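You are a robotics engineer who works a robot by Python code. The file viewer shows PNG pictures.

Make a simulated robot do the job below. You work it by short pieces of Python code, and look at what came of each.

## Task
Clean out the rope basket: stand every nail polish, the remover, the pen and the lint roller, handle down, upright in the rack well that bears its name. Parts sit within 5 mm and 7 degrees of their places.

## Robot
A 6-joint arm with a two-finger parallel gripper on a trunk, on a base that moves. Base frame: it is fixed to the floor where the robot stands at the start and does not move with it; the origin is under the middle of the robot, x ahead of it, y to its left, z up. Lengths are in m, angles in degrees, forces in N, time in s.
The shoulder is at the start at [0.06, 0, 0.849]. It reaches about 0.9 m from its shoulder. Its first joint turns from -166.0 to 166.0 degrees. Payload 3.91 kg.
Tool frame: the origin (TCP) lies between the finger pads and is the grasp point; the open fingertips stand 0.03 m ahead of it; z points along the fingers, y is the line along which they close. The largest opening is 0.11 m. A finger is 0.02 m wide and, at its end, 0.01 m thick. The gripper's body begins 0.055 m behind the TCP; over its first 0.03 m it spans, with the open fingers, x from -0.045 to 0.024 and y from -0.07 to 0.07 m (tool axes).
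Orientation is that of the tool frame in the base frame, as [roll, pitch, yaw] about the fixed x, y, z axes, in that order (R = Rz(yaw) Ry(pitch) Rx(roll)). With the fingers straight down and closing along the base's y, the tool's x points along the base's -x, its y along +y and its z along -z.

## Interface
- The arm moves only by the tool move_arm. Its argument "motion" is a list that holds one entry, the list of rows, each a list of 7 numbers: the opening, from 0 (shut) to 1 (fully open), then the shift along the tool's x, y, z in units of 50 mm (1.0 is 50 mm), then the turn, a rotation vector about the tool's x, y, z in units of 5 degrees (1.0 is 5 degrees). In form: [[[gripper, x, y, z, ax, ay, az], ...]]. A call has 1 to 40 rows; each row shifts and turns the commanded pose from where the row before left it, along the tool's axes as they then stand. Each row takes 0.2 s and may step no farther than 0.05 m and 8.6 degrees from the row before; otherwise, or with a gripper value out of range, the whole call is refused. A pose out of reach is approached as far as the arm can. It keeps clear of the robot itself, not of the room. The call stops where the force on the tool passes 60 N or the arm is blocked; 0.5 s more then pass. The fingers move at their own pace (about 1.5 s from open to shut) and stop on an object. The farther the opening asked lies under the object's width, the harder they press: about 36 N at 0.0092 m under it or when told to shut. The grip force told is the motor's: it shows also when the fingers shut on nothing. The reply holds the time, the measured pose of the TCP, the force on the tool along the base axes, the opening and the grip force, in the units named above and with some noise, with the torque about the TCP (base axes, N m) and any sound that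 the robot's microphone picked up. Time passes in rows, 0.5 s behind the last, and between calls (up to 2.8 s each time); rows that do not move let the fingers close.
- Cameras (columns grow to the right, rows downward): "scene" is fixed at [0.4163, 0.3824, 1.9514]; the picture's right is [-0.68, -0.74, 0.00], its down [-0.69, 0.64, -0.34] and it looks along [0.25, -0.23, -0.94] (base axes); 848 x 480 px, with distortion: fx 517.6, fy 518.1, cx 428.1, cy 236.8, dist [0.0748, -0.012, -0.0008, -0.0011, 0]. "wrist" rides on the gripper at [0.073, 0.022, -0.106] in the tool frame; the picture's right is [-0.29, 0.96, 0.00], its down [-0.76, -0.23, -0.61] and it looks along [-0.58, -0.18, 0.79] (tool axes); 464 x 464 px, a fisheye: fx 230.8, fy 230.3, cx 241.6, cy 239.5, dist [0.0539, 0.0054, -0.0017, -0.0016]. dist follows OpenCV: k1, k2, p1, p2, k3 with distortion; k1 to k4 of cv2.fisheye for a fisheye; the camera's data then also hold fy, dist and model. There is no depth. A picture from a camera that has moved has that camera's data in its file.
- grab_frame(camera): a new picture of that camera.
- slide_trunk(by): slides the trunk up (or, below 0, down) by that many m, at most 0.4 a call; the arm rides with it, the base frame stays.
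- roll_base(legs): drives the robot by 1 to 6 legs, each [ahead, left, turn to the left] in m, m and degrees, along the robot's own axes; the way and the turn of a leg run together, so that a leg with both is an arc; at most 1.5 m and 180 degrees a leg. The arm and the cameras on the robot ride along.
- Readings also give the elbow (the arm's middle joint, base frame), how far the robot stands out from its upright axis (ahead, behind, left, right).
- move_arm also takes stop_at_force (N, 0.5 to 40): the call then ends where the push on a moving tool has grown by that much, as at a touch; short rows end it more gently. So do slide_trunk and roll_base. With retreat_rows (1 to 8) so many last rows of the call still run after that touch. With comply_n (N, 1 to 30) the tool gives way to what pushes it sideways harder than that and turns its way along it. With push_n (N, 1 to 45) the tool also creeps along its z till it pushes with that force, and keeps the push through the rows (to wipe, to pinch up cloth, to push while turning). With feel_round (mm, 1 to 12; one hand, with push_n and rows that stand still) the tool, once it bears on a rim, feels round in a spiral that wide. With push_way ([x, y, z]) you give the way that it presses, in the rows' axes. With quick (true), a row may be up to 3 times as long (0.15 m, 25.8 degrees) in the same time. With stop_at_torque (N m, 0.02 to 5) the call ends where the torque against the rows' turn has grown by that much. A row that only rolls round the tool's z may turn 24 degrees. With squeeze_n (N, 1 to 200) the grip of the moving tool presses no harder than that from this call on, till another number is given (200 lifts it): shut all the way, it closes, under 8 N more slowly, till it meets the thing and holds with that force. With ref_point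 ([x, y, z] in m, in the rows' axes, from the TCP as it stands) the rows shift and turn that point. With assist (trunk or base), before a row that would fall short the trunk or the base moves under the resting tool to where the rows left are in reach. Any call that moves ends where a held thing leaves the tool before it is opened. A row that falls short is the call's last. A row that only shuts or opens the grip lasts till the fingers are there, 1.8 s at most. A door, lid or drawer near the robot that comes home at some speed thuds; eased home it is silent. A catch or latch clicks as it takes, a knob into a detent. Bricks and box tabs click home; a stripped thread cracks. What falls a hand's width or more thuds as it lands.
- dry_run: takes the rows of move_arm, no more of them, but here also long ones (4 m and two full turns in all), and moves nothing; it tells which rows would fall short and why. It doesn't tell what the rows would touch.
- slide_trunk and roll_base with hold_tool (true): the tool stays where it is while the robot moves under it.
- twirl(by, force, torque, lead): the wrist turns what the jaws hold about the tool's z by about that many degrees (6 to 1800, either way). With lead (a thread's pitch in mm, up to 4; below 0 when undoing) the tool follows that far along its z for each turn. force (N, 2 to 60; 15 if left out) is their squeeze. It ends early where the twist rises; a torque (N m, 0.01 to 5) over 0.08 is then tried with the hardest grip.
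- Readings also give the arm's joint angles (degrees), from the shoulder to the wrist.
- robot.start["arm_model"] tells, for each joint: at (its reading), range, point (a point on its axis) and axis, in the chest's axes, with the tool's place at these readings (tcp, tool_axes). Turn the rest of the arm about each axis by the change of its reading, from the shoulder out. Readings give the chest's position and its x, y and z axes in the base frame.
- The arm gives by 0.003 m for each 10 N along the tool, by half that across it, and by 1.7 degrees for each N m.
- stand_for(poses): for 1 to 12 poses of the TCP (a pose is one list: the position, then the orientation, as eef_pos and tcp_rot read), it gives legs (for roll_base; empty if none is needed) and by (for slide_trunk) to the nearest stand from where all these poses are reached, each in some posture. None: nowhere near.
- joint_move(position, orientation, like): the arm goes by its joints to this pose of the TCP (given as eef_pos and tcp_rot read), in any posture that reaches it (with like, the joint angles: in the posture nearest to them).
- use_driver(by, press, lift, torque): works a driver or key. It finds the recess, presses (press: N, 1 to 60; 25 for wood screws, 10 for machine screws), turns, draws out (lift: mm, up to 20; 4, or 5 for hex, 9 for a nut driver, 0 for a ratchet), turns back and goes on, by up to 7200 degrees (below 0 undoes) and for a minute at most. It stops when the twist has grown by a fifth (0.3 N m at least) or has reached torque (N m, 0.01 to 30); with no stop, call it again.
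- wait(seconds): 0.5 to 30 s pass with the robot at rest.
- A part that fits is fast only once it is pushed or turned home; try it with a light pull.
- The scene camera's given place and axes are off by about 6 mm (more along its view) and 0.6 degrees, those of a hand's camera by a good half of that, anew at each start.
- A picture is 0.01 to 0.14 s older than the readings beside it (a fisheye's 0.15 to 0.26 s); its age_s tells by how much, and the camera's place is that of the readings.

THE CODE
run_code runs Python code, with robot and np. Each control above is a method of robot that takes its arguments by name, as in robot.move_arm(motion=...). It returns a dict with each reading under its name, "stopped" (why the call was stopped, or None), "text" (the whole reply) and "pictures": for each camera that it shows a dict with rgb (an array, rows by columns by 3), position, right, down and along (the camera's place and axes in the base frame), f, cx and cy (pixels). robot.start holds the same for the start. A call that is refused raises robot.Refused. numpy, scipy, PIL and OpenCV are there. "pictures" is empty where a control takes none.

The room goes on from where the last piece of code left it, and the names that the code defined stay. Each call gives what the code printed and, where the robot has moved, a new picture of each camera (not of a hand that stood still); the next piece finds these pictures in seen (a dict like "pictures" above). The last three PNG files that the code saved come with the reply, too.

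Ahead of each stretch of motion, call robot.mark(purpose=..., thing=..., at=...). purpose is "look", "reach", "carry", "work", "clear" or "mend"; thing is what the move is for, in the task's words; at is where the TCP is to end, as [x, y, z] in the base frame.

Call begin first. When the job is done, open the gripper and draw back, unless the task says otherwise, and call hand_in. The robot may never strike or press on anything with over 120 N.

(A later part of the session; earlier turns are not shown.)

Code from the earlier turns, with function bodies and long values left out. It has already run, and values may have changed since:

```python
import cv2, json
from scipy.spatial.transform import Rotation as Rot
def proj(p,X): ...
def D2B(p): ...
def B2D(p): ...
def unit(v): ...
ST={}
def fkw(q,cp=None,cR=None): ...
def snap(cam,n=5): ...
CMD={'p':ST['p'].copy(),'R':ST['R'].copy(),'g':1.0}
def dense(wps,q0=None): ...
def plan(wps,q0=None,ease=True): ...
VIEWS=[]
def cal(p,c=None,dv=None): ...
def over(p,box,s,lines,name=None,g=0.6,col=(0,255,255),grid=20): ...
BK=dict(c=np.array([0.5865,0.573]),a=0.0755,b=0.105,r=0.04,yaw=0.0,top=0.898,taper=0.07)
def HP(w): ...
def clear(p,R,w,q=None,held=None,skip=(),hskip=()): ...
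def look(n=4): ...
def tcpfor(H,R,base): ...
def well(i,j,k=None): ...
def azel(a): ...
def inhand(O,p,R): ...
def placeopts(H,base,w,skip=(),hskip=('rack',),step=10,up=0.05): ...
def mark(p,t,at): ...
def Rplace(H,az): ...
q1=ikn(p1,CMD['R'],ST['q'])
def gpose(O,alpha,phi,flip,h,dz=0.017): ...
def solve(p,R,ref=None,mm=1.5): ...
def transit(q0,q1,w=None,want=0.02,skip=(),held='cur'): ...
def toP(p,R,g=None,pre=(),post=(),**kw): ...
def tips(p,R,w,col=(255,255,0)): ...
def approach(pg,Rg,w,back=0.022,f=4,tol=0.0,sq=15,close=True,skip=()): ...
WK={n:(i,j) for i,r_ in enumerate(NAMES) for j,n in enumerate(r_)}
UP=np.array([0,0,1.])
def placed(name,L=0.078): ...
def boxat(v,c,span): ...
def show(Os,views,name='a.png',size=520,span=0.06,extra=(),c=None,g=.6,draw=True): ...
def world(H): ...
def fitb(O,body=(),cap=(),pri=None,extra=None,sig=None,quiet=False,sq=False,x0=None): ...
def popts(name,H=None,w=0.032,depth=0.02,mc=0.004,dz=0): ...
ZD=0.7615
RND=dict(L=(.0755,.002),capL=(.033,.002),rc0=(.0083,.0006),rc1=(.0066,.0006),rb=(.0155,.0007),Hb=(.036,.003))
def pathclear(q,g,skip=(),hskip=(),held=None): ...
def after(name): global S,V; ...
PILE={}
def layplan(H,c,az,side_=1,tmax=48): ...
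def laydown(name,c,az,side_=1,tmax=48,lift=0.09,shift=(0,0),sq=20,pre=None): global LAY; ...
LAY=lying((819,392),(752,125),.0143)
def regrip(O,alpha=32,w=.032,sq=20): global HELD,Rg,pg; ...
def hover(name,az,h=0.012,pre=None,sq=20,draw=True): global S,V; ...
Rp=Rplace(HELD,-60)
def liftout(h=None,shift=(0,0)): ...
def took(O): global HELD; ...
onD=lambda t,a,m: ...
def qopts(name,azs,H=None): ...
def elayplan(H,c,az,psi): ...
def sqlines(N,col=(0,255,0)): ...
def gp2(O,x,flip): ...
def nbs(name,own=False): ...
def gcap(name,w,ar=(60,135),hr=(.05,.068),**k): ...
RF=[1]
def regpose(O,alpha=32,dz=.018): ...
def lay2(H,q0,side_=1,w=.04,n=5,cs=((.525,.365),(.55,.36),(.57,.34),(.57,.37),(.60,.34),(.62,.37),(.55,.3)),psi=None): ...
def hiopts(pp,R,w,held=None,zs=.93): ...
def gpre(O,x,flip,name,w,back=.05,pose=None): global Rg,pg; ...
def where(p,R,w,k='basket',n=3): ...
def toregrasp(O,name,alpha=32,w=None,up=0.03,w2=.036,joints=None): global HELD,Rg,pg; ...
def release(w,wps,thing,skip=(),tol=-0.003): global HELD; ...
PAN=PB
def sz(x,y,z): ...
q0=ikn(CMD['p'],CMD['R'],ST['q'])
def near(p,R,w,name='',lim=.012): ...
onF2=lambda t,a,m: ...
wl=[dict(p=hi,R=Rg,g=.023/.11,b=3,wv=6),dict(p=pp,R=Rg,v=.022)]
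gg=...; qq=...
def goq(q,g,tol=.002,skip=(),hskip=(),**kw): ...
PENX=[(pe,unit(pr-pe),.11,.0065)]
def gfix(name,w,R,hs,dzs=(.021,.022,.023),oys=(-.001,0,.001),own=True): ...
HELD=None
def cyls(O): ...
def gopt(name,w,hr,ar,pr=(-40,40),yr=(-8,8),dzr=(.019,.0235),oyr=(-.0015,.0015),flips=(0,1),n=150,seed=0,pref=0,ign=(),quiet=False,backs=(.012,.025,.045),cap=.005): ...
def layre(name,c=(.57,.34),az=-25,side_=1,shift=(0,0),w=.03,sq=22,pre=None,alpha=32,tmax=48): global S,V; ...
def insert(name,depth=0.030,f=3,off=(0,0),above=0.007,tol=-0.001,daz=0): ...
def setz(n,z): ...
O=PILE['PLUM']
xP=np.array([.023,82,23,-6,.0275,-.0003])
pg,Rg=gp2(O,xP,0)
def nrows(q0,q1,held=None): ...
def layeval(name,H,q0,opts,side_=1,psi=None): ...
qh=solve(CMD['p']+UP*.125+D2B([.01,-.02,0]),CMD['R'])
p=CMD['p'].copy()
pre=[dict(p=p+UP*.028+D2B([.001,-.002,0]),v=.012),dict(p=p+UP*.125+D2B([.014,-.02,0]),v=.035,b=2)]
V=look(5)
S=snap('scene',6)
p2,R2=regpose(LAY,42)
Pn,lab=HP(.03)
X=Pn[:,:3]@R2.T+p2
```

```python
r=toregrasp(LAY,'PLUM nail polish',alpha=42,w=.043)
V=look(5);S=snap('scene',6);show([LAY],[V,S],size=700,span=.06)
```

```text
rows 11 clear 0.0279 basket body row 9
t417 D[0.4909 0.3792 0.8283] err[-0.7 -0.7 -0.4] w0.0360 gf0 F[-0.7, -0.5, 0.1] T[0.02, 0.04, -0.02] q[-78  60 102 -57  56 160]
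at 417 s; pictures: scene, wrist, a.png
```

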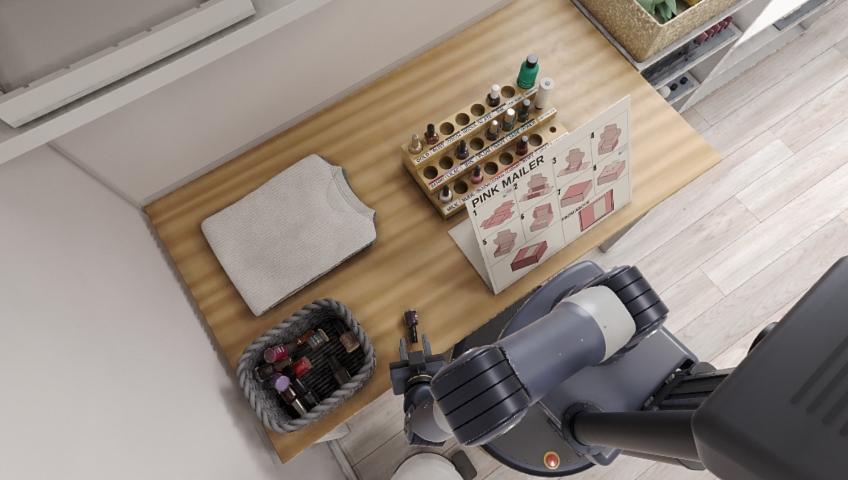

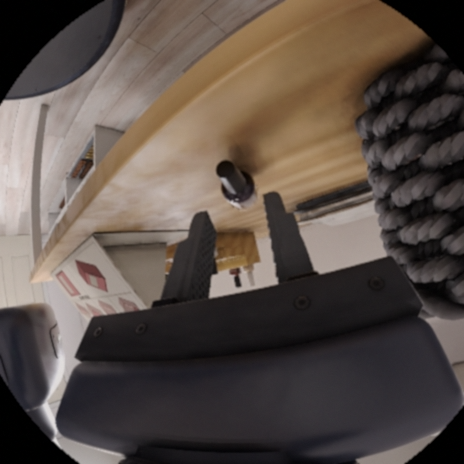

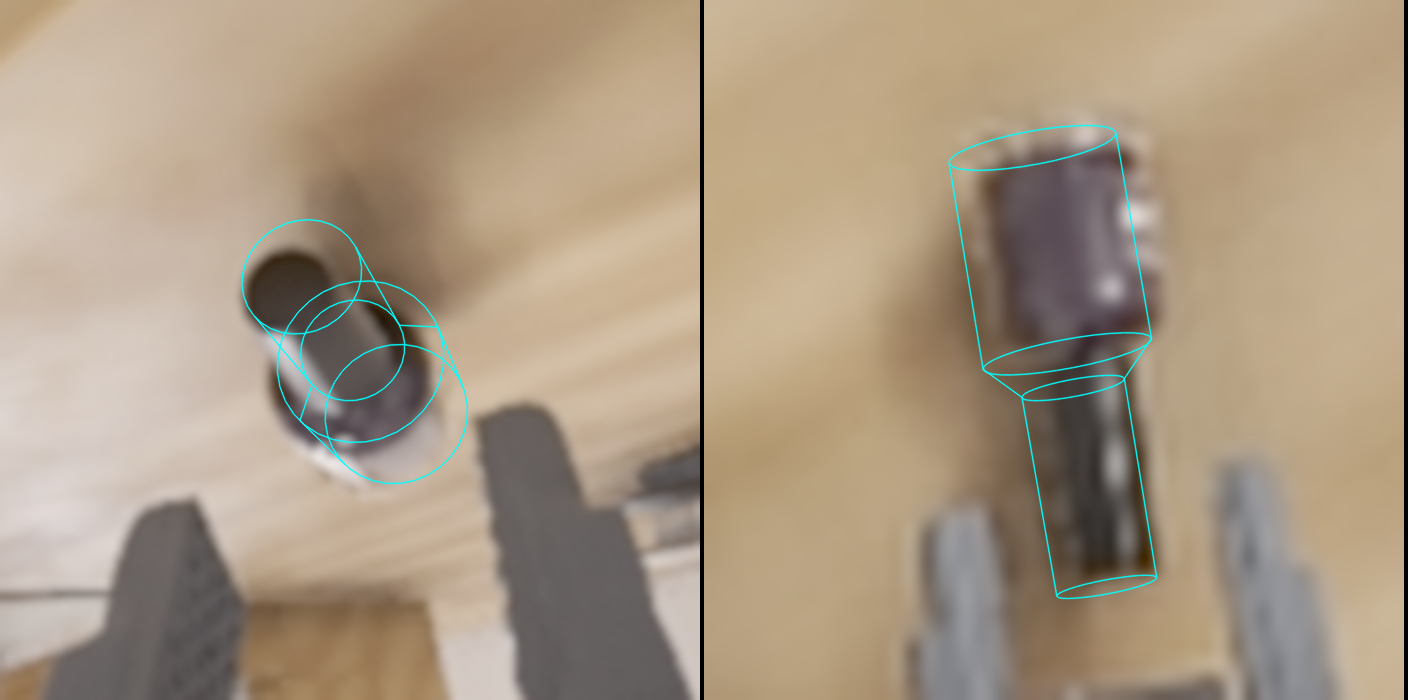

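```python
O=fitb(dict(LAY,sq=None),body=[(270,385),(285,435),(360,490),(440,440),(432,375),(385,305),(965,150),(990,320),(1145,130),(1170,300),(1050,115)],cap=[(243,295),(260,262),(290,250),(322,262),(360,315),(275,350),(1048,390),(1072,560),(1110,575),(1150,555),(1140,380)],pri=RND,extra=onD)
r=regrip(O,alpha=42,w=.028);RF[0]=1;print(HELD['b'],HELD['a']);o=popts('PLUM',w=.022,mc=.002)
```

```text
top [0.5086 0.3697 0.7764] base [0.576  0.3373 0.7759] +- [0.7 0.5 0.5] az/el [154.   0.] {'L': np.float64(74.8), 'capL': np.float64(33.2), 'rc0': np.float64(7.9), 'rc1': np.float64(6.4), 'rb': np.float64(14.7), 'Hb': np.float64(32.8)} res [-1.5  0.1 -0.2 -1.  -1.   0.1  1.5  1.1  0.3  0.4 -0.2  0.8  0.3 -0.2 -0.6 -0.5 -0.6 -0.4  1.1 -0.3 -1.1  0.3]
  rows 7 clear 0.0037 desk finger row 7 jmargin 8
t419 D[0.5117 0.3663 0.7906] err[-1.3 -1.1 -0.2] w0.0277 gf0 F[-0.2, 0.2, 0.6] T[0.0, -0.01, 0.0] q[-74  66 101 -62  52 165]
t421 D[0.5124 0.3671 0.7892] err[-0.  -0.  -1.5] w0.0147 gf17 F[-0.3, -0.3, -0.7] T[-0.04, 0.03, -0.01] q[-74  66 100 -62  53 164] mean force: [0.21, 0.06, 0.22]
[-0.0367  0.      0.0616] [ 0.6682  0.     -0.744 ]
PLUM -170:8(IRIS-finger)/v28 80:3(NAVY-finger)/v71
at 421 s; pictures: scene, wrist
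```

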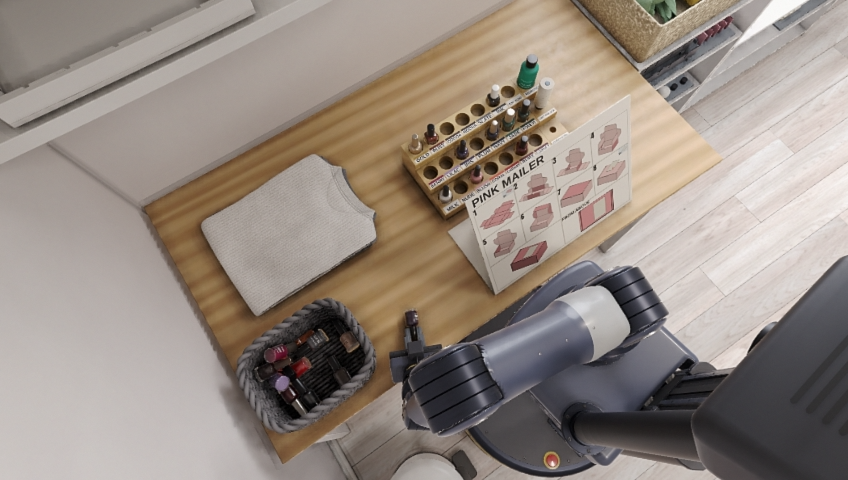

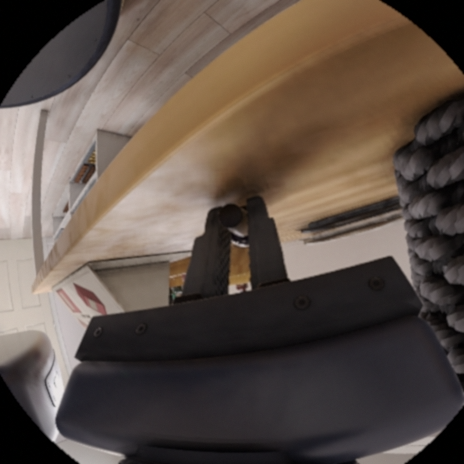

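```python
qopts('PLUM',[170,175,180,-175,-170,-165,-160])
Rp=Rplace(HELD,-171);wl=well(*WK['PLUM']);q0=dense(liftout(.06))[0][-1];q1=solve(tcpfor(HELD,Rp,wl+UP*.07),Rp,q0);w_=transit(q0,q1)
qq,gg=plan(liftout(.06)+w_);print(len(qq),pathclear(qq,gg,(),(),HELD));print(np.array([B2D(fkw(q)[0]) for q in qq[::3]]))
```

```text
170 [ 18.  80.  33.  -0. 109.  -0.] m6 0.0048 NAVY finger 0.0142 IRIS finger
175 [ 17.  80.  33.  -3. 109.  -4.] m6 0.0045 NAVY finger 0.0138 IRIS finger
180 [ 16.  80.  33.  -6. 108.  -8.] m7 0.0045 IRIS finger 0.0136 IRIS finger
-175 [ 15.  79.  34.  -8. 107. -11.] m8 0.0046 IRIS finger 0.0136 IRIS finger
-170 [ 14.  79.  36. -11. 106. -15.] m9 0.0048 IRIS finger 0.0138 IRIS finger
-165 [ 13.  78.  37. -13. 105. -18.] m10 0.0053 IRIS finger 0.0142 IRIS finger
-160 [ 12.  77.  39. -16. 103. -22.] m12 -0.0005 RUST body 0.0148 IRIS finger
Traceback (most recent call last):
  File "code212", line 2, in <module>
    Rp=Rplace(HELD,-171);wl=well(*WK['PLUM']);q0=dense(liftout(.06))[0][-1];q1=solve(tcpfor(HELD,Rp,wl+UP*.07),Rp,q0);w_=transit(q0,q1)
                                                                               ~~~~~^^^^^^^^^^^^^^^^^^^^^^^^^^^^^^^^^
  File "code49", line 5, in solve
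    if not s: raise ValueError('no ik %s'%ik(p,R))
              ^^^^^^^^^^^^^^^^^^^^^^^^^^^^^^^^^^^^
ValueError: no ik [array([ 14.1518,  70.3034,  36.6004, -10.7926, 113.6699, -15.6924]), array([  14.1518,   70.3034,   36.6004,  169.2074, -113.6699,  164.3076])]
at 421 s; pictures: none, as the robot has not moved
```

```python
def carry(name,az,hover=0.02,sq=15,pre=(),via=0.05,thing=None,**kw):
    global Rp
    wl=well(*WK[name]);Rp=Rplace(HELD,az);mark('carry',thing or name+' nail polish',tcpfor(HELD,Rp,wl-[0,0,.023]))
    ax=unit(np.cross(Rp[:,2],-UP))
    for t in(0,4,8,12,16):
        Rv=Rot.from_rotvec(ax*np.radians(t)).as_matrix()@Rp;pv=tcpfor(HELD,Rv,wl+[0,0,hover+via])
        try: solve(pv,Rv,mm=5);break
        except ValueError: pass
    return toP(pv,Rv,pre=pre,post=[dict(p=tcpfor(HELD,Rp,wl+[0,0,hover]),R=Rp,v=.02)],squeeze_n=sq,**kw)
r=carry('PLUM',-168,.012,pre=liftout(.06),dry=True);print(len(r[0]));print(np.array([B2D(fkw(q)[0]) for q in r[0][::3]]))
```

```text
transit short by -0.0005799482019902547
  rows 26 clear 0.0115 rack held row 25 jmargin 7
26
[[ 0.5124  0.3672  0.793 ]
 [ 0.5248  0.3671  0.8601]
 [ 0.6089  0.3401  0.9479]
 [ 0.6693  0.2795  1.031 ]
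 [ 0.7127  0.2148  1.0734]
 [ 0.7577  0.152   1.0696]
 [ 0.8023  0.0788  1.0202]
 [ 0.8252 -0.0043  0.9612]
 [ 0.8306 -0.0199  0.9076]]
at 421 s; pictures: none, as the robot has not moved
```

```python
r=hover('PLUM',-168)
```

```text
transit short by -0.0005799482019902547
  rows 26 clear 0.0115 rack held row 25 jmargin 7
t427 D[ 0.8316 -0.0206  0.9   ] err[ 0.4 -0.9 -2.9] w0.0145 gf17 F[-0.2, 0.2, -0.8] T[0.02, -0.03, 0.01] q[ 13  75  38 -12 107 -17]
  localize 6 wells, shift [-0.4 -0.  -1.3] [-0.05 -0.02 -0.04] rms 0.06
at 427 s; pictures: scene, wrist, a.png
```

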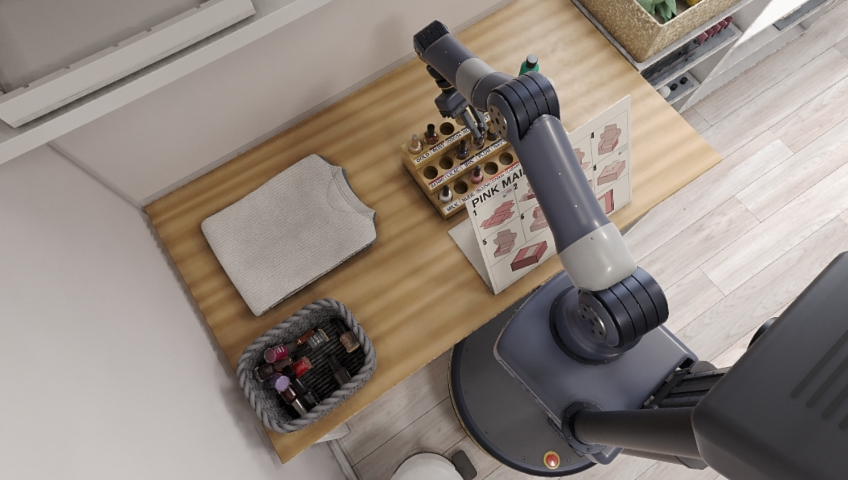

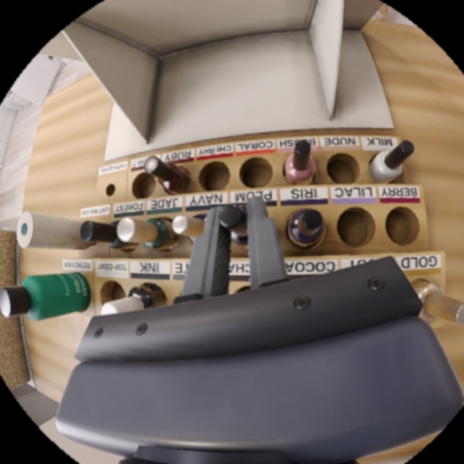

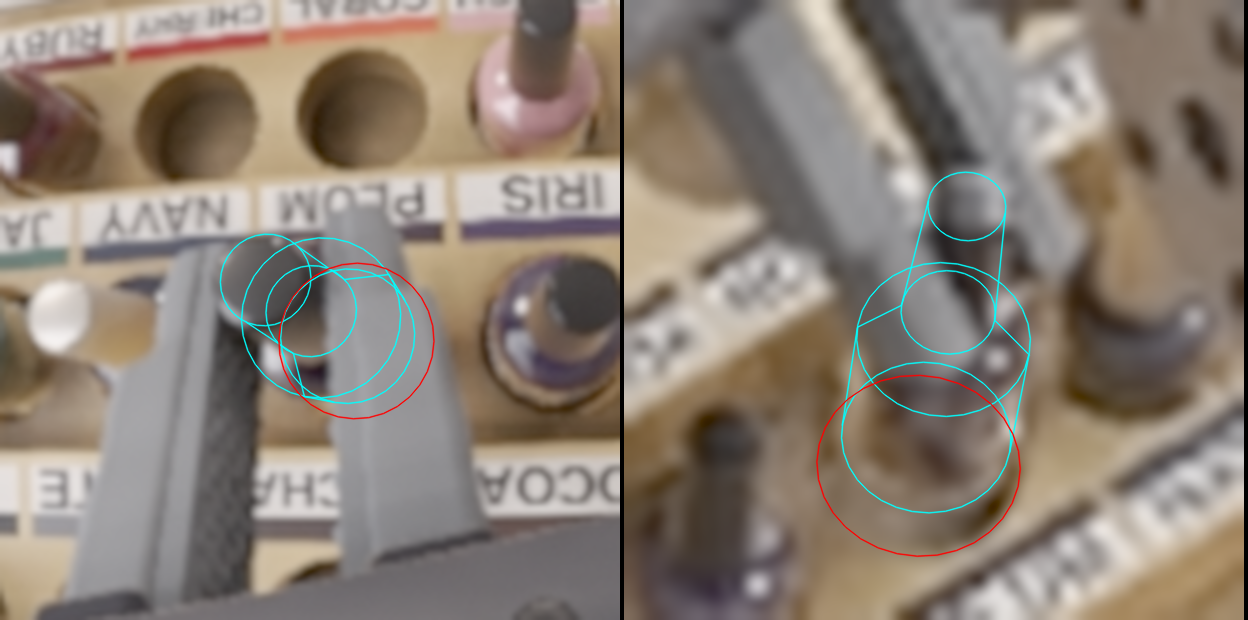

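```python
d=insert('PLUM',tol=-.004,depth=.027);after('PLUM');SB=S;PB=[PAN[0]]
```

```text
rows 10 clear 0.0086 rack finger row 10 jmargin 8
t429 D[ 0.8316 -0.0191  0.8704] err[  1.    1.1 -29.8] w0.0145 gf18 F[-0.3, -0.1, -0.5] T[0.0, 0.0, 0.01] q[ 13  78  37 -12 105 -16] STOP: stopped in row 10: the force on the tool changed by as much as was asked; the commanded pose now lies on the row's line, as far along as the tool got
  base rel. well [ 0.0005  0.0007 -0.0205]
at 429 s; pictures: scene, wrist, a.png
```

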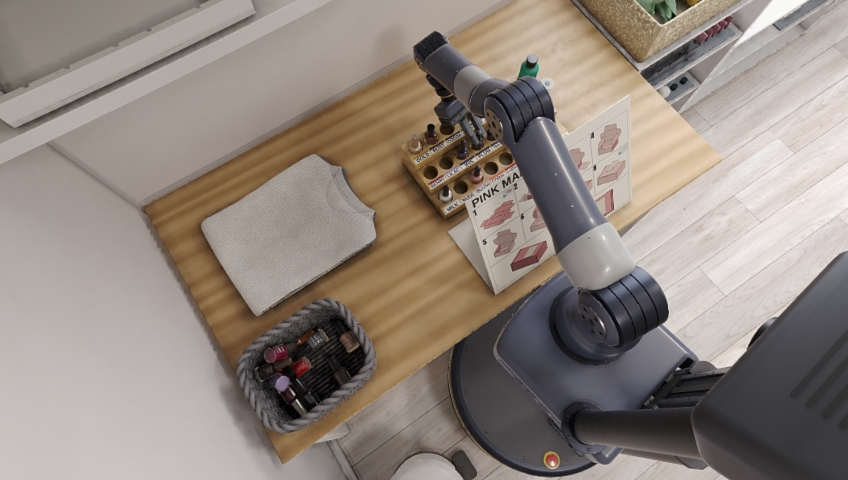

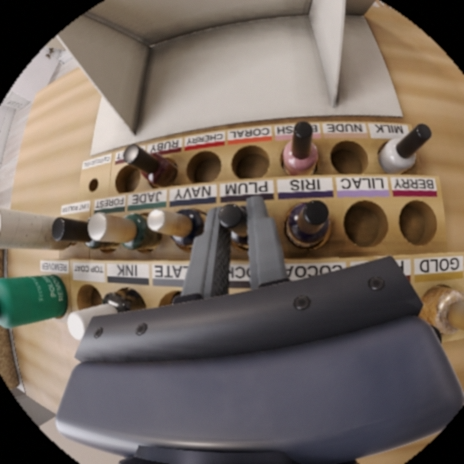

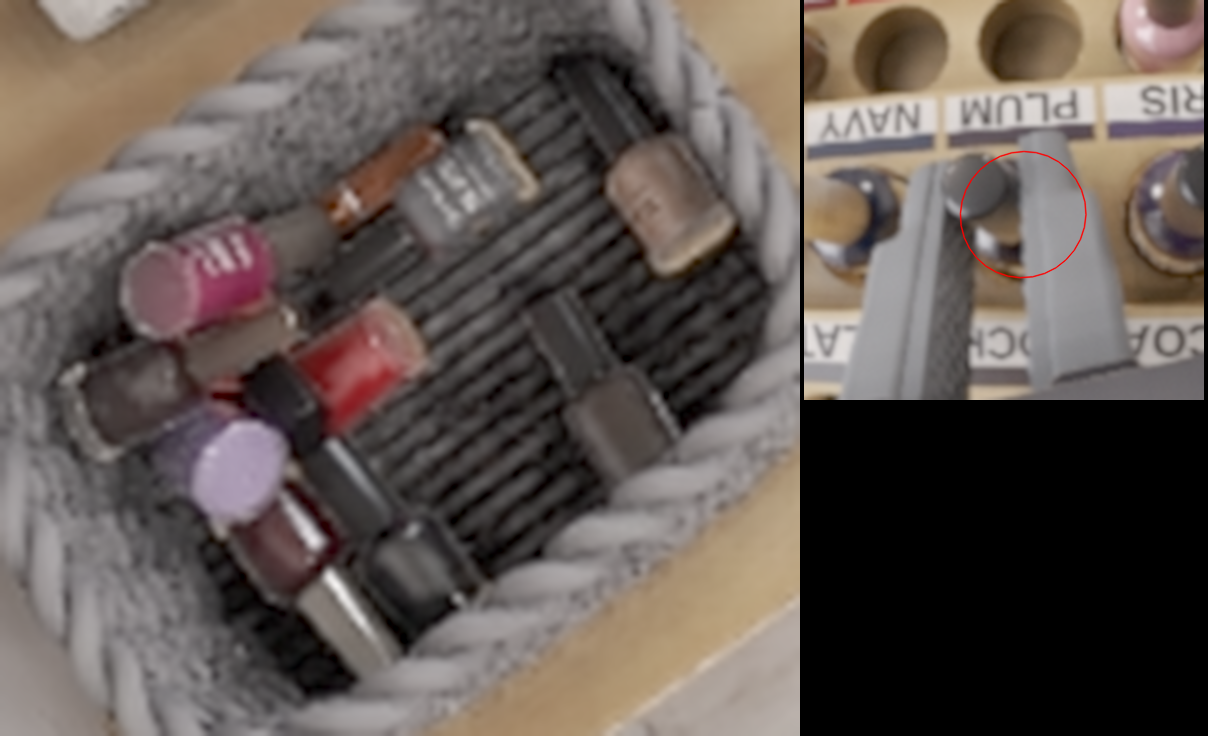

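```python
O=PILE['DARK2'];print(B2D(sz(545,298,.7855)),B2D(O['b']+O['a']*.0745))
placed('PLUM',.0748)
g1=gcap('DARK2',.028,ar=(45,80),hr=(.054,.062),pr=(-20,20),yr=(-3,3),dzr=(.018,.022),pref=.0003,flips=(1,),cap=.004)
for al in(55,60,65,70):
    p,R=gpose(O,al,0,1,.057,.02);Ht=inhand(O,p,R);print(al);popts('COCOA',Ht,w=.026);popts('MOCHA',Ht,w=.026)
```

```text
[0.5873 0.5401 0.7855] [0.5852 0.5415 0.7855]
DARK2 f1 h0.058 a69 phi-3 yaw0 dz0.0180 oy0.0001 -> 4.1 basket body [[-48, 73, 55, 17, 68, 48]] 0.004 basket
55
COCOA 30:9(RUST-finger)/v21 40:11(RUST-finger)/v32 50:13/v43 60:10(JADE-cam)/v54
MOCHA -120:10(RUST-body)/v-30 -110:10(RUST-body)/v-28 -100:10(RUST-body)/v-27 -60:10(RUST-body)/v-9 -50:10(RUST-body)/v-2 -40:17/v-4 -30:13/v-4 30:10(card-arm)/v26 40:16/v37 50:8(INK-body)/v48 60:8(INK-body)/v58
60
COCOA 40:11(RUST-finger)/v37 50:13/v48 60:5(JADE-cam)/v59
MOCHA -40:12/v-5 40:7(RUBY-cam)/v41
65
COCOA 50:6(RUBY-cam)/v53
MOCHA none
70
COCOA none
MOCHA none
at 429 s; pictures: none, as the robot has not moved
```

```python
from PIL import Image
def contact(X,idx,span=.03,size=310,g=.4,name='a.png',ncol=6):
    ims=[]
    for i in idx:
        v=VIEWS[i];bx=boxat(v,X,span);u=proj(cal(v),X)
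        if not(0<u[0]<464 and 0<u[1]<400): continue
        try: im=over(v,bx,size/(bx[2]-bx[0]),[],None,g,grid=0)
        except Exception as e: continue
        a=np.zeros((size,size,3),np.uint8);h,w=min(size,im.shape[0]),min(size,im.shape[1]);a[:h,:w]=im[:h,:w];cv2.putText(a,str(i),(4,18),0,.6,(255,255,0),2);ims.append(a)
    while len(ims)%ncol: ims.append(np.zeros((size,size,3),np.uint8))
    Image.fromarray(np.vstack([np.hstack(ims[i:i+ncol]) for i in range(0,len(ims),ncol)])).save(name)
import cv2
idx=[i for i,v in enumerate(VIEWS) if B2D(v['tp'])[1]>.45]
contact(D2B([.531,.54,.786]),[i for i in idx if i>=34],name='a.png')
contact(D2B([.627,.66,.83]),idx,name='b.png',size=240,ncol=8)
```

```text
at 429 s; pictures: a.png, b.png
```

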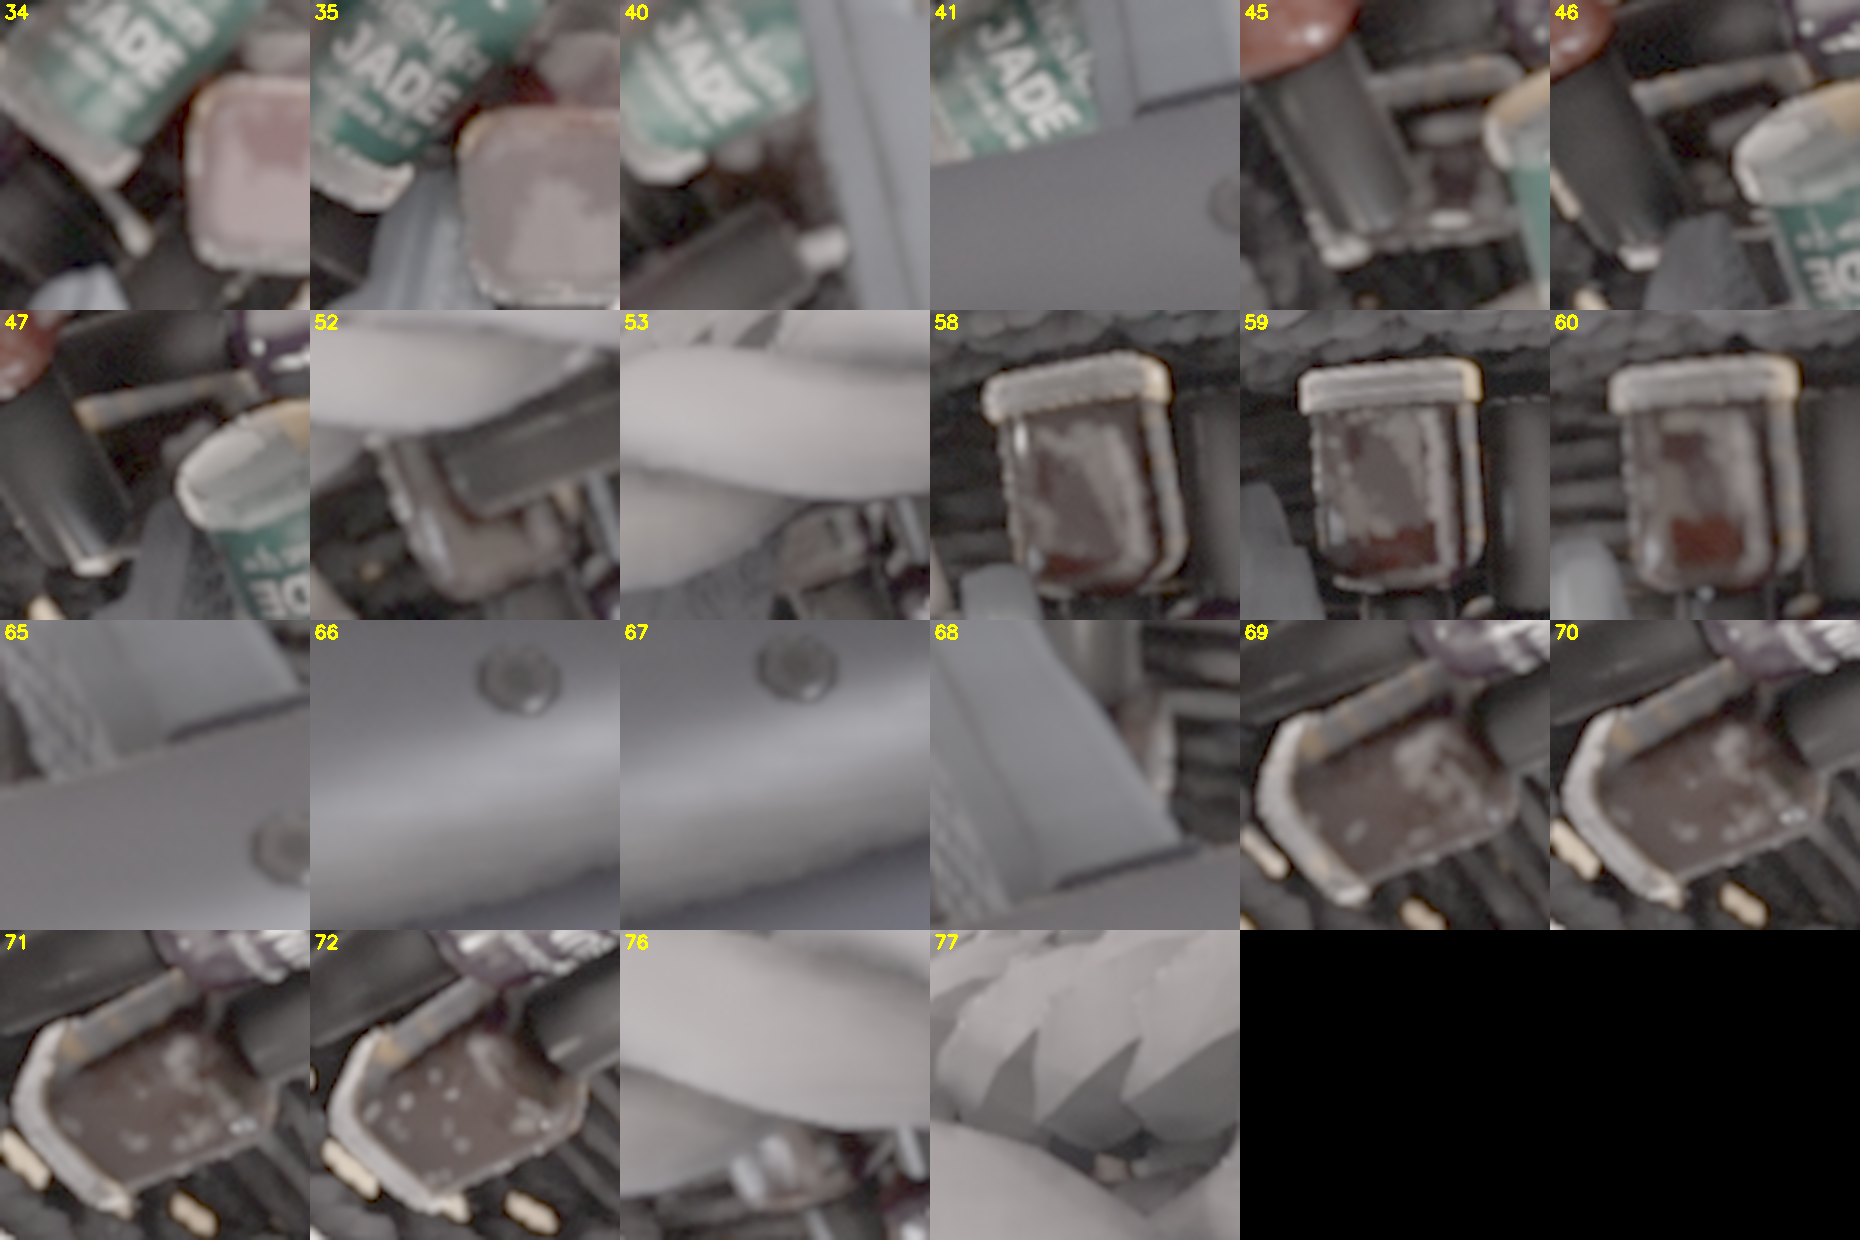

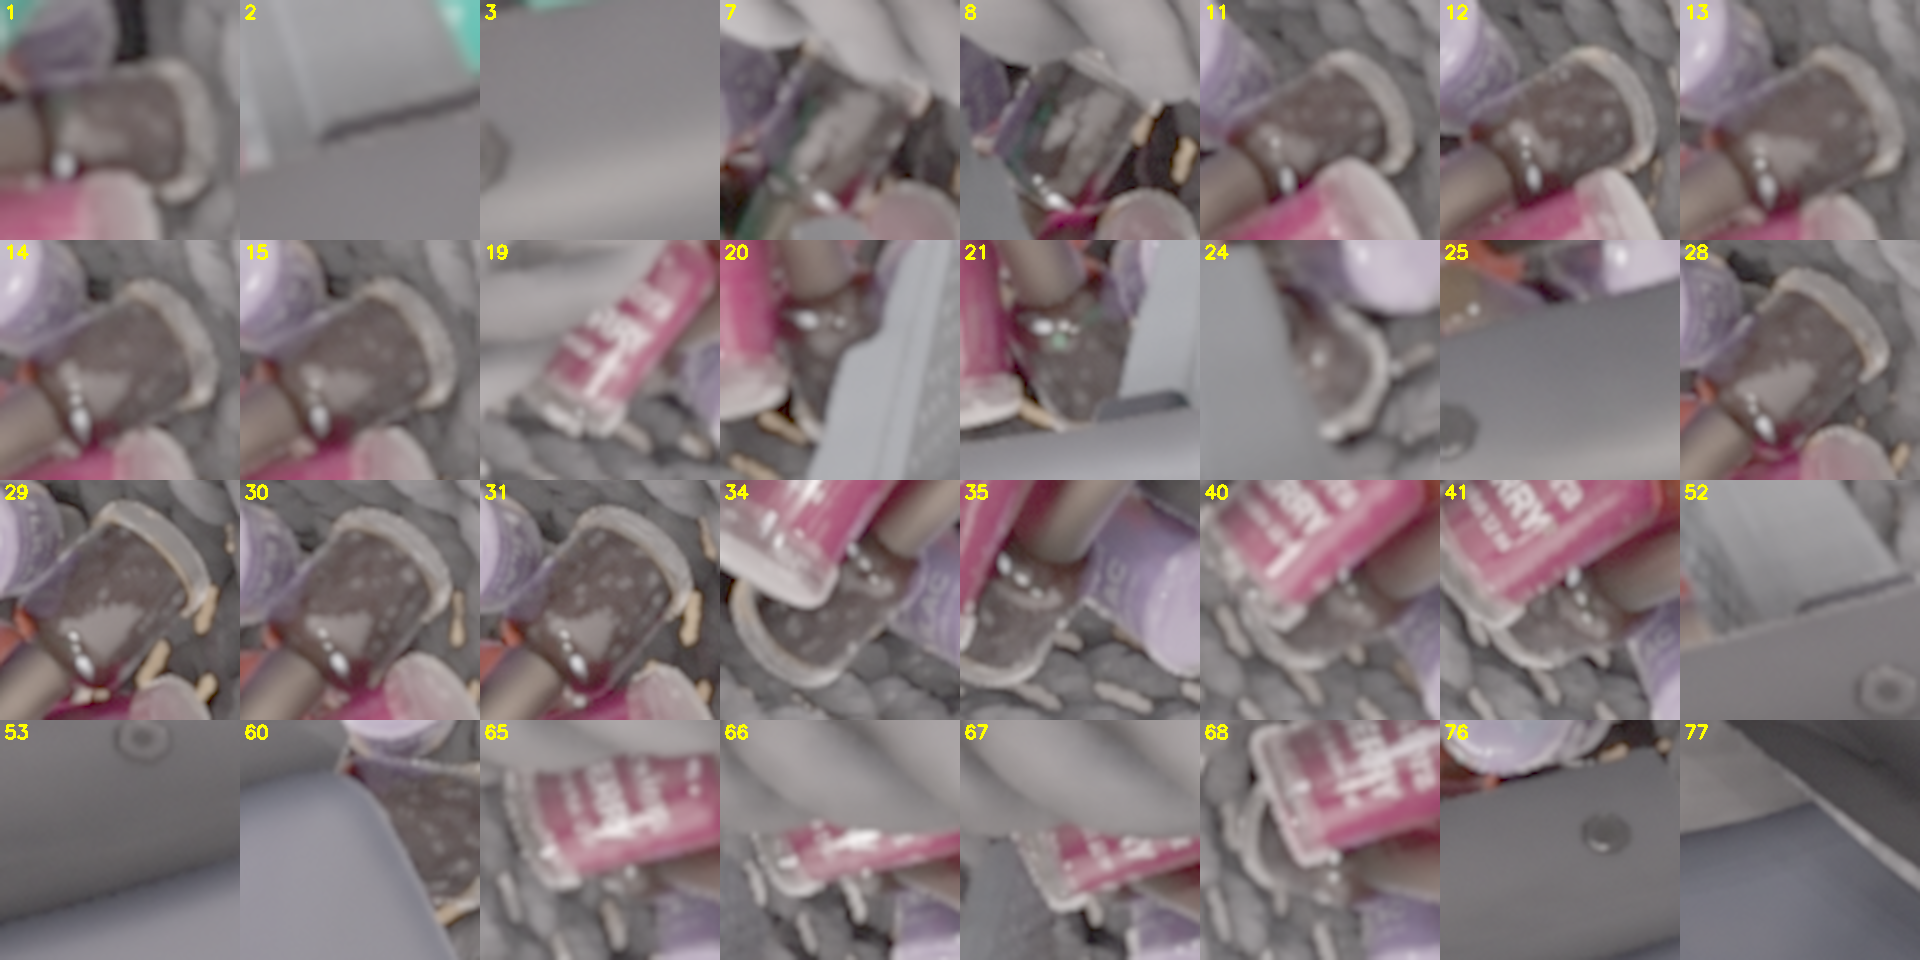

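```python
def crop(v,box,s): return cv2.resize(np.clip(v['rgb'][box[1]:box[3],box[0]:box[2]],0,255).astype(np.uint8),None,fx=s,fy=s,interpolation=cv2.INTER_CUBIC)
v=VIEWS[64];print(B2D(v['tp']))
def med(v,x0,y0,x1,y1): return np.round(np.median(v['rgb'][y0:y1,x0:x1].reshape(-1,3),0),1)
Image.fromarray(crop(v,(0,150,400,200),4.5)).save('a.png')
def colat(v,X,r=3):
    u=np.round(proj(cal(v),X)).astype(int);a=v['rgb'][u[1]-r:u[1]+r+1,u[0]-r:u[0]+r+1].reshape(-1,3);s=a.sum(1);a=a[s<np.percentile(s,60)];return np.round(a.mean(0),1)
for i in(69,70,71,72,58,59): print(i,'DARK2',colat(VIEWS[i],D2B([.531,.541,.795])))
for i in(12,14,29,31,60,35): print(i,'BROWN',colat(VIEWS[i],D2B([.627,.662,.838])))
for x in range(30,210,12): print(x,np.round(v['rgb'][160:175,x].min(0)),end='; ')
```

```text
[ 0.8265 -0.0628  0.8724]
69 DARK2 [22.2 15.4 13.9]
70 DARK2 [24.  16.9 15.2]
71 DARK2 [24.8 17.4 15.8]
72 DARK2 [30.1 21.8 20. ]
58 DARK2 [23.3 18.3 17.7]
59 DARK2 [20.5 16.2 15.4]
12 BROWN [26.4 19.2 18.8]
14 BROWN [28.2 21.  20.9]
29 BROWN [26.8 19.2 18.4]
31 BROWN [27.  19.4 18.8]
60 BROWN [21.3 16.2 16.1]
35 BROWN [23.8 18.5 18.7]
30 [40. 26. 18.]; 42 [41. 27. 20.]; 54 [43. 29. 19.]; 66 [46. 30. 20.]; 78 [45. 29. 19.]; 90 [44. 29. 21.]; 102 [44. 29. 22.]; 114 [117.  96.  66.]; 126 [39. 29. 25.]; 138 [42. 32. 26.]; 150 [49. 39. 33.]; 162 [57. 45. 38.]; 174 [58. 46. 40.]; 186 [56. 43. 36.]; 198 [36. 26. 22.];
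at 429 s; pictures: a.png
```

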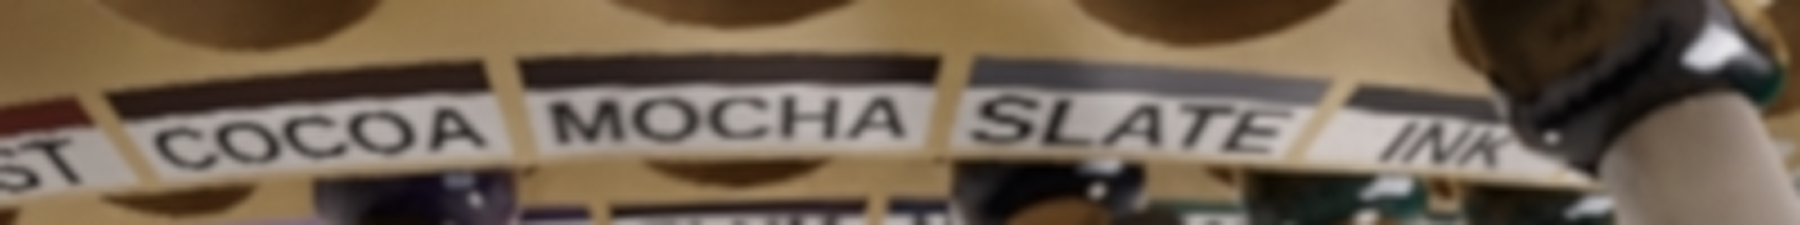

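```python
c=D2B([.64,.56,.788]);vs=[VIEWS[72],VIEWS[68],SB];show([PILE['SLATE']],vs,size=640,span=.055,c=c,g=.45,extra=sqlines(PILE['SLATE'])+[(np.array([PENX[0][0],PENX[0][0]+PENX[0][1]*.1]),(255,255,0))],name='b.png')
show([PILE['SLATE']],vs,size=640,span=.055,c=c,g=.45,draw=False)
```

```text
at 429 s; pictures: b.png, a.png
```

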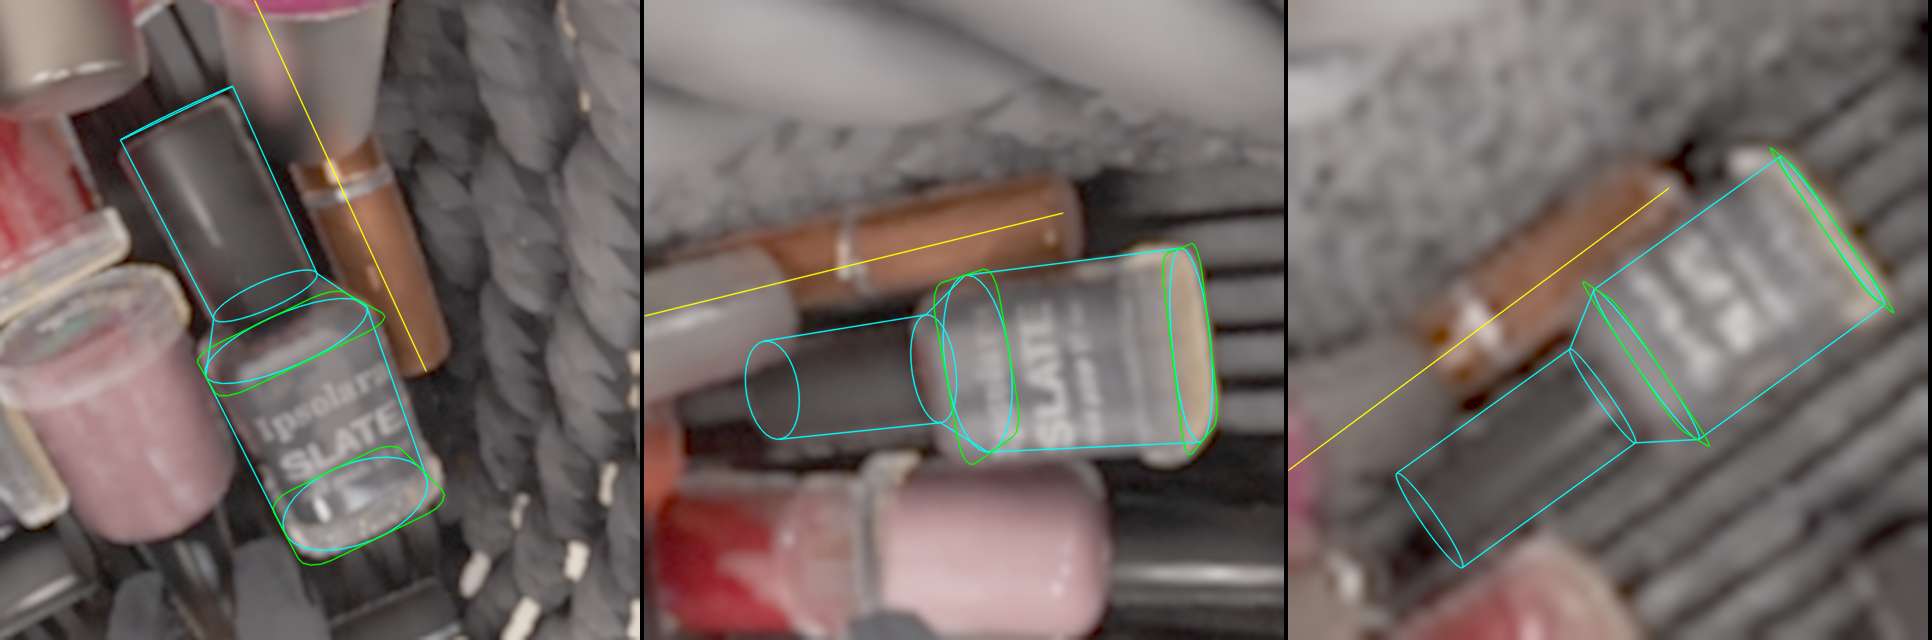

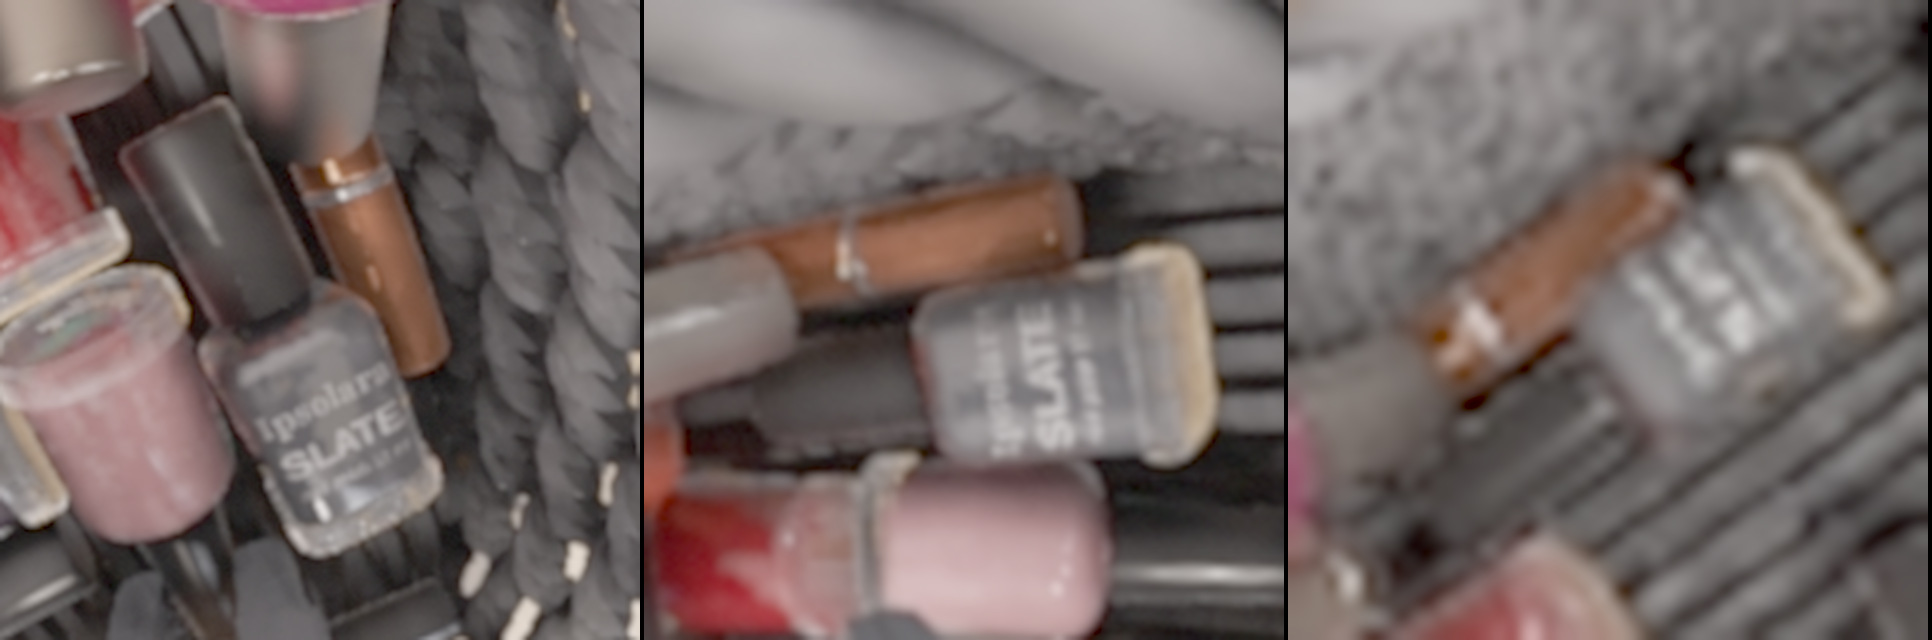

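```python
BK['taper']=.02
g2=gopt('SLATE',.037,(.008,.028),(65,125),pr=(-35,35),dzr=(.022,.026),yr=(-4,4),oyr=(-.001,.001),cap=.004)
g3=gopt('NUDE',.038,(.008,.028),(60,125),pr=(-55,55),dzr=(.022,.026),yr=(-8,8),oyr=(-.001,.001),cap=.004)
g3b=gcap('NUDE',.022,ar=(70,135),pr=(-45,45),cap=.004)
g4=gopt('CHERRY',.037,(.006,.02),(80,140),pr=(-35,35),dzr=(.022,.027),yr=(-4,4),oyr=(-.001,.001),cap=.004)
g5=gopt('DARK',.037,(.012,.03),(55,100),pr=(-35,35),dzr=(.024,.028),yr=(-6,6),oyr=(-.001,.001),cap=.004)
```

```text
SLATE f0 h0.010 a86 phi-30 yaw1 dz0.0249 oy-0.0009 -> 1.1 basket finger [[-60, 67, 73, -47, 41, -166]] 0.001 basket
SLATE f1 h0.028 a82 phi-30 yaw0 dz0.0260 oy-0.0006 -> 1.0 basket finger [[-61, 70, 66, -42, 49, 9]] 0.001 basket
NUDE f0 h0.027 a97 phi-49 yaw6 dz0.0259 oy-0.0008 -> -3.2 basket wrist [[-60, 88, 33, -25, 102, -107]] -0.003 basket
NUDE f1 h0.028 a85 phi-40 yaw-0 dz0.0254 oy0.0009 -> -5.5 basket finger [[-55, 85, 35, -13, 99, 65]] -0.005 basket
NUDE f0 h0.050 a83 phi-32 yaw0 dz0.0235 oy-0.0013 -> -0.9 basket finger [[-51, 81, 40, -10, 90, -118]] -0.001 basket
NUDE f1 h0.053 a94 phi-32 yaw3 dz0.0219 oy0.0015 -> -1.6 basket finger [[-55, 78, 47, -19, 83, 70]] -0.002 basket
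CHERRY f0 h0.006 a91 phi-14 yaw-0 dz0.0258 oy0.0001 -> -5.0 n_SLATE finger [] 
CHERRY f1 h0.008 a92 phi-20 yaw0 dz0.0270 oy-0.0001 -> -1.7 n_SLATE finger [[-61, 68, 65, -28, 41, 0]] -0.002 n_SLATE
DARK f0 h0.023 a81 phi20 yaw5 dz0.0280 oy-0.0006 -> -1.6 n_GARNET finger [[-54, 67, 67, 32, 39, -146]] -0.002 n_GARNET
DARK f1 h0.028 a88 phi35 yaw0 dz0.0267 oy-0.0000 -> 4.0 n_GARNET finger [[-52, 65, 80, 74, 23, -15]] 0.004 n_GARNET
at 429 s; pictures: none, as the robot has not moved
```

```python
O=PILE['SLATE'];xS=np.array([.022,84,-28,0,.0255,-.0005]);p,R=gp2(O,xS,1);near(p,R,.038,'SLATE',.008)
z=CMD['R'][:,2];p0=CMD['p'].copy()
release(.021,[dict(p=p0-z*.012+UP*.012,v=.015),dict(p=p0-z*.012+UP*.05,R=Rot.from_rotvec(unit(np.cross(z,-UP))*np.radians(6)).as_matrix()@CMD['R'],v=.03)],'PLUM nail polish',skip=('PLUM',))
r=gpre(O,xS,1,'SLATE nail polish',.04,back=.04)
V=look(6);S=snap('scene',6);show([PILE[k] for k in('SLATE','DARK2','CHERRY','NUDE')],[V,S],size=800,span=.06,c=pg+Rg[:,2]*.025,extra=tips(pg,Rg,.038)+sqlines(O),g=.45)
```

```text
desk 0.0079 finger [-0.005  0.024  0.025  0.005] [0.613  0.5512 0.7744]
   basket -0.0033 cam [ 0.08   0.024 -0.115  0.022] [0.5466 0.4784 0.9052]
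   n_pen 0.0011 finger [-0.005 -0.024  0.025  0.005] [0.6554 0.553  0.797 ]
  rows 5 clear 0.0080 IRIS finger row 1
t431 D[ 0.8402 -0.0181  0.929 ] err[ 0.6 -0.8 -0.3] w0.0206 gf0 F[-0.1, -0.2, 0.5] T[-0.03, -0.03, 0.03] q[ 14  70  41 -10 104 -17]
  via [0.6036 0.5526 0.93  ] (0.014675136839987887, 'basket', 'body')
  rows 20 clear 0.0067 basket body row 20 jmargin 12
t436 D[0.6058 0.5536 0.8436] err[2.4 0.6 0.3] w0.0395 gf0 F[0.8, -0.3, 0.8] T[0.04, 0.0, 0.01] q[-62  64  70 -39  48   6]
at 436 s; pictures: scene, wrist, a.png
```

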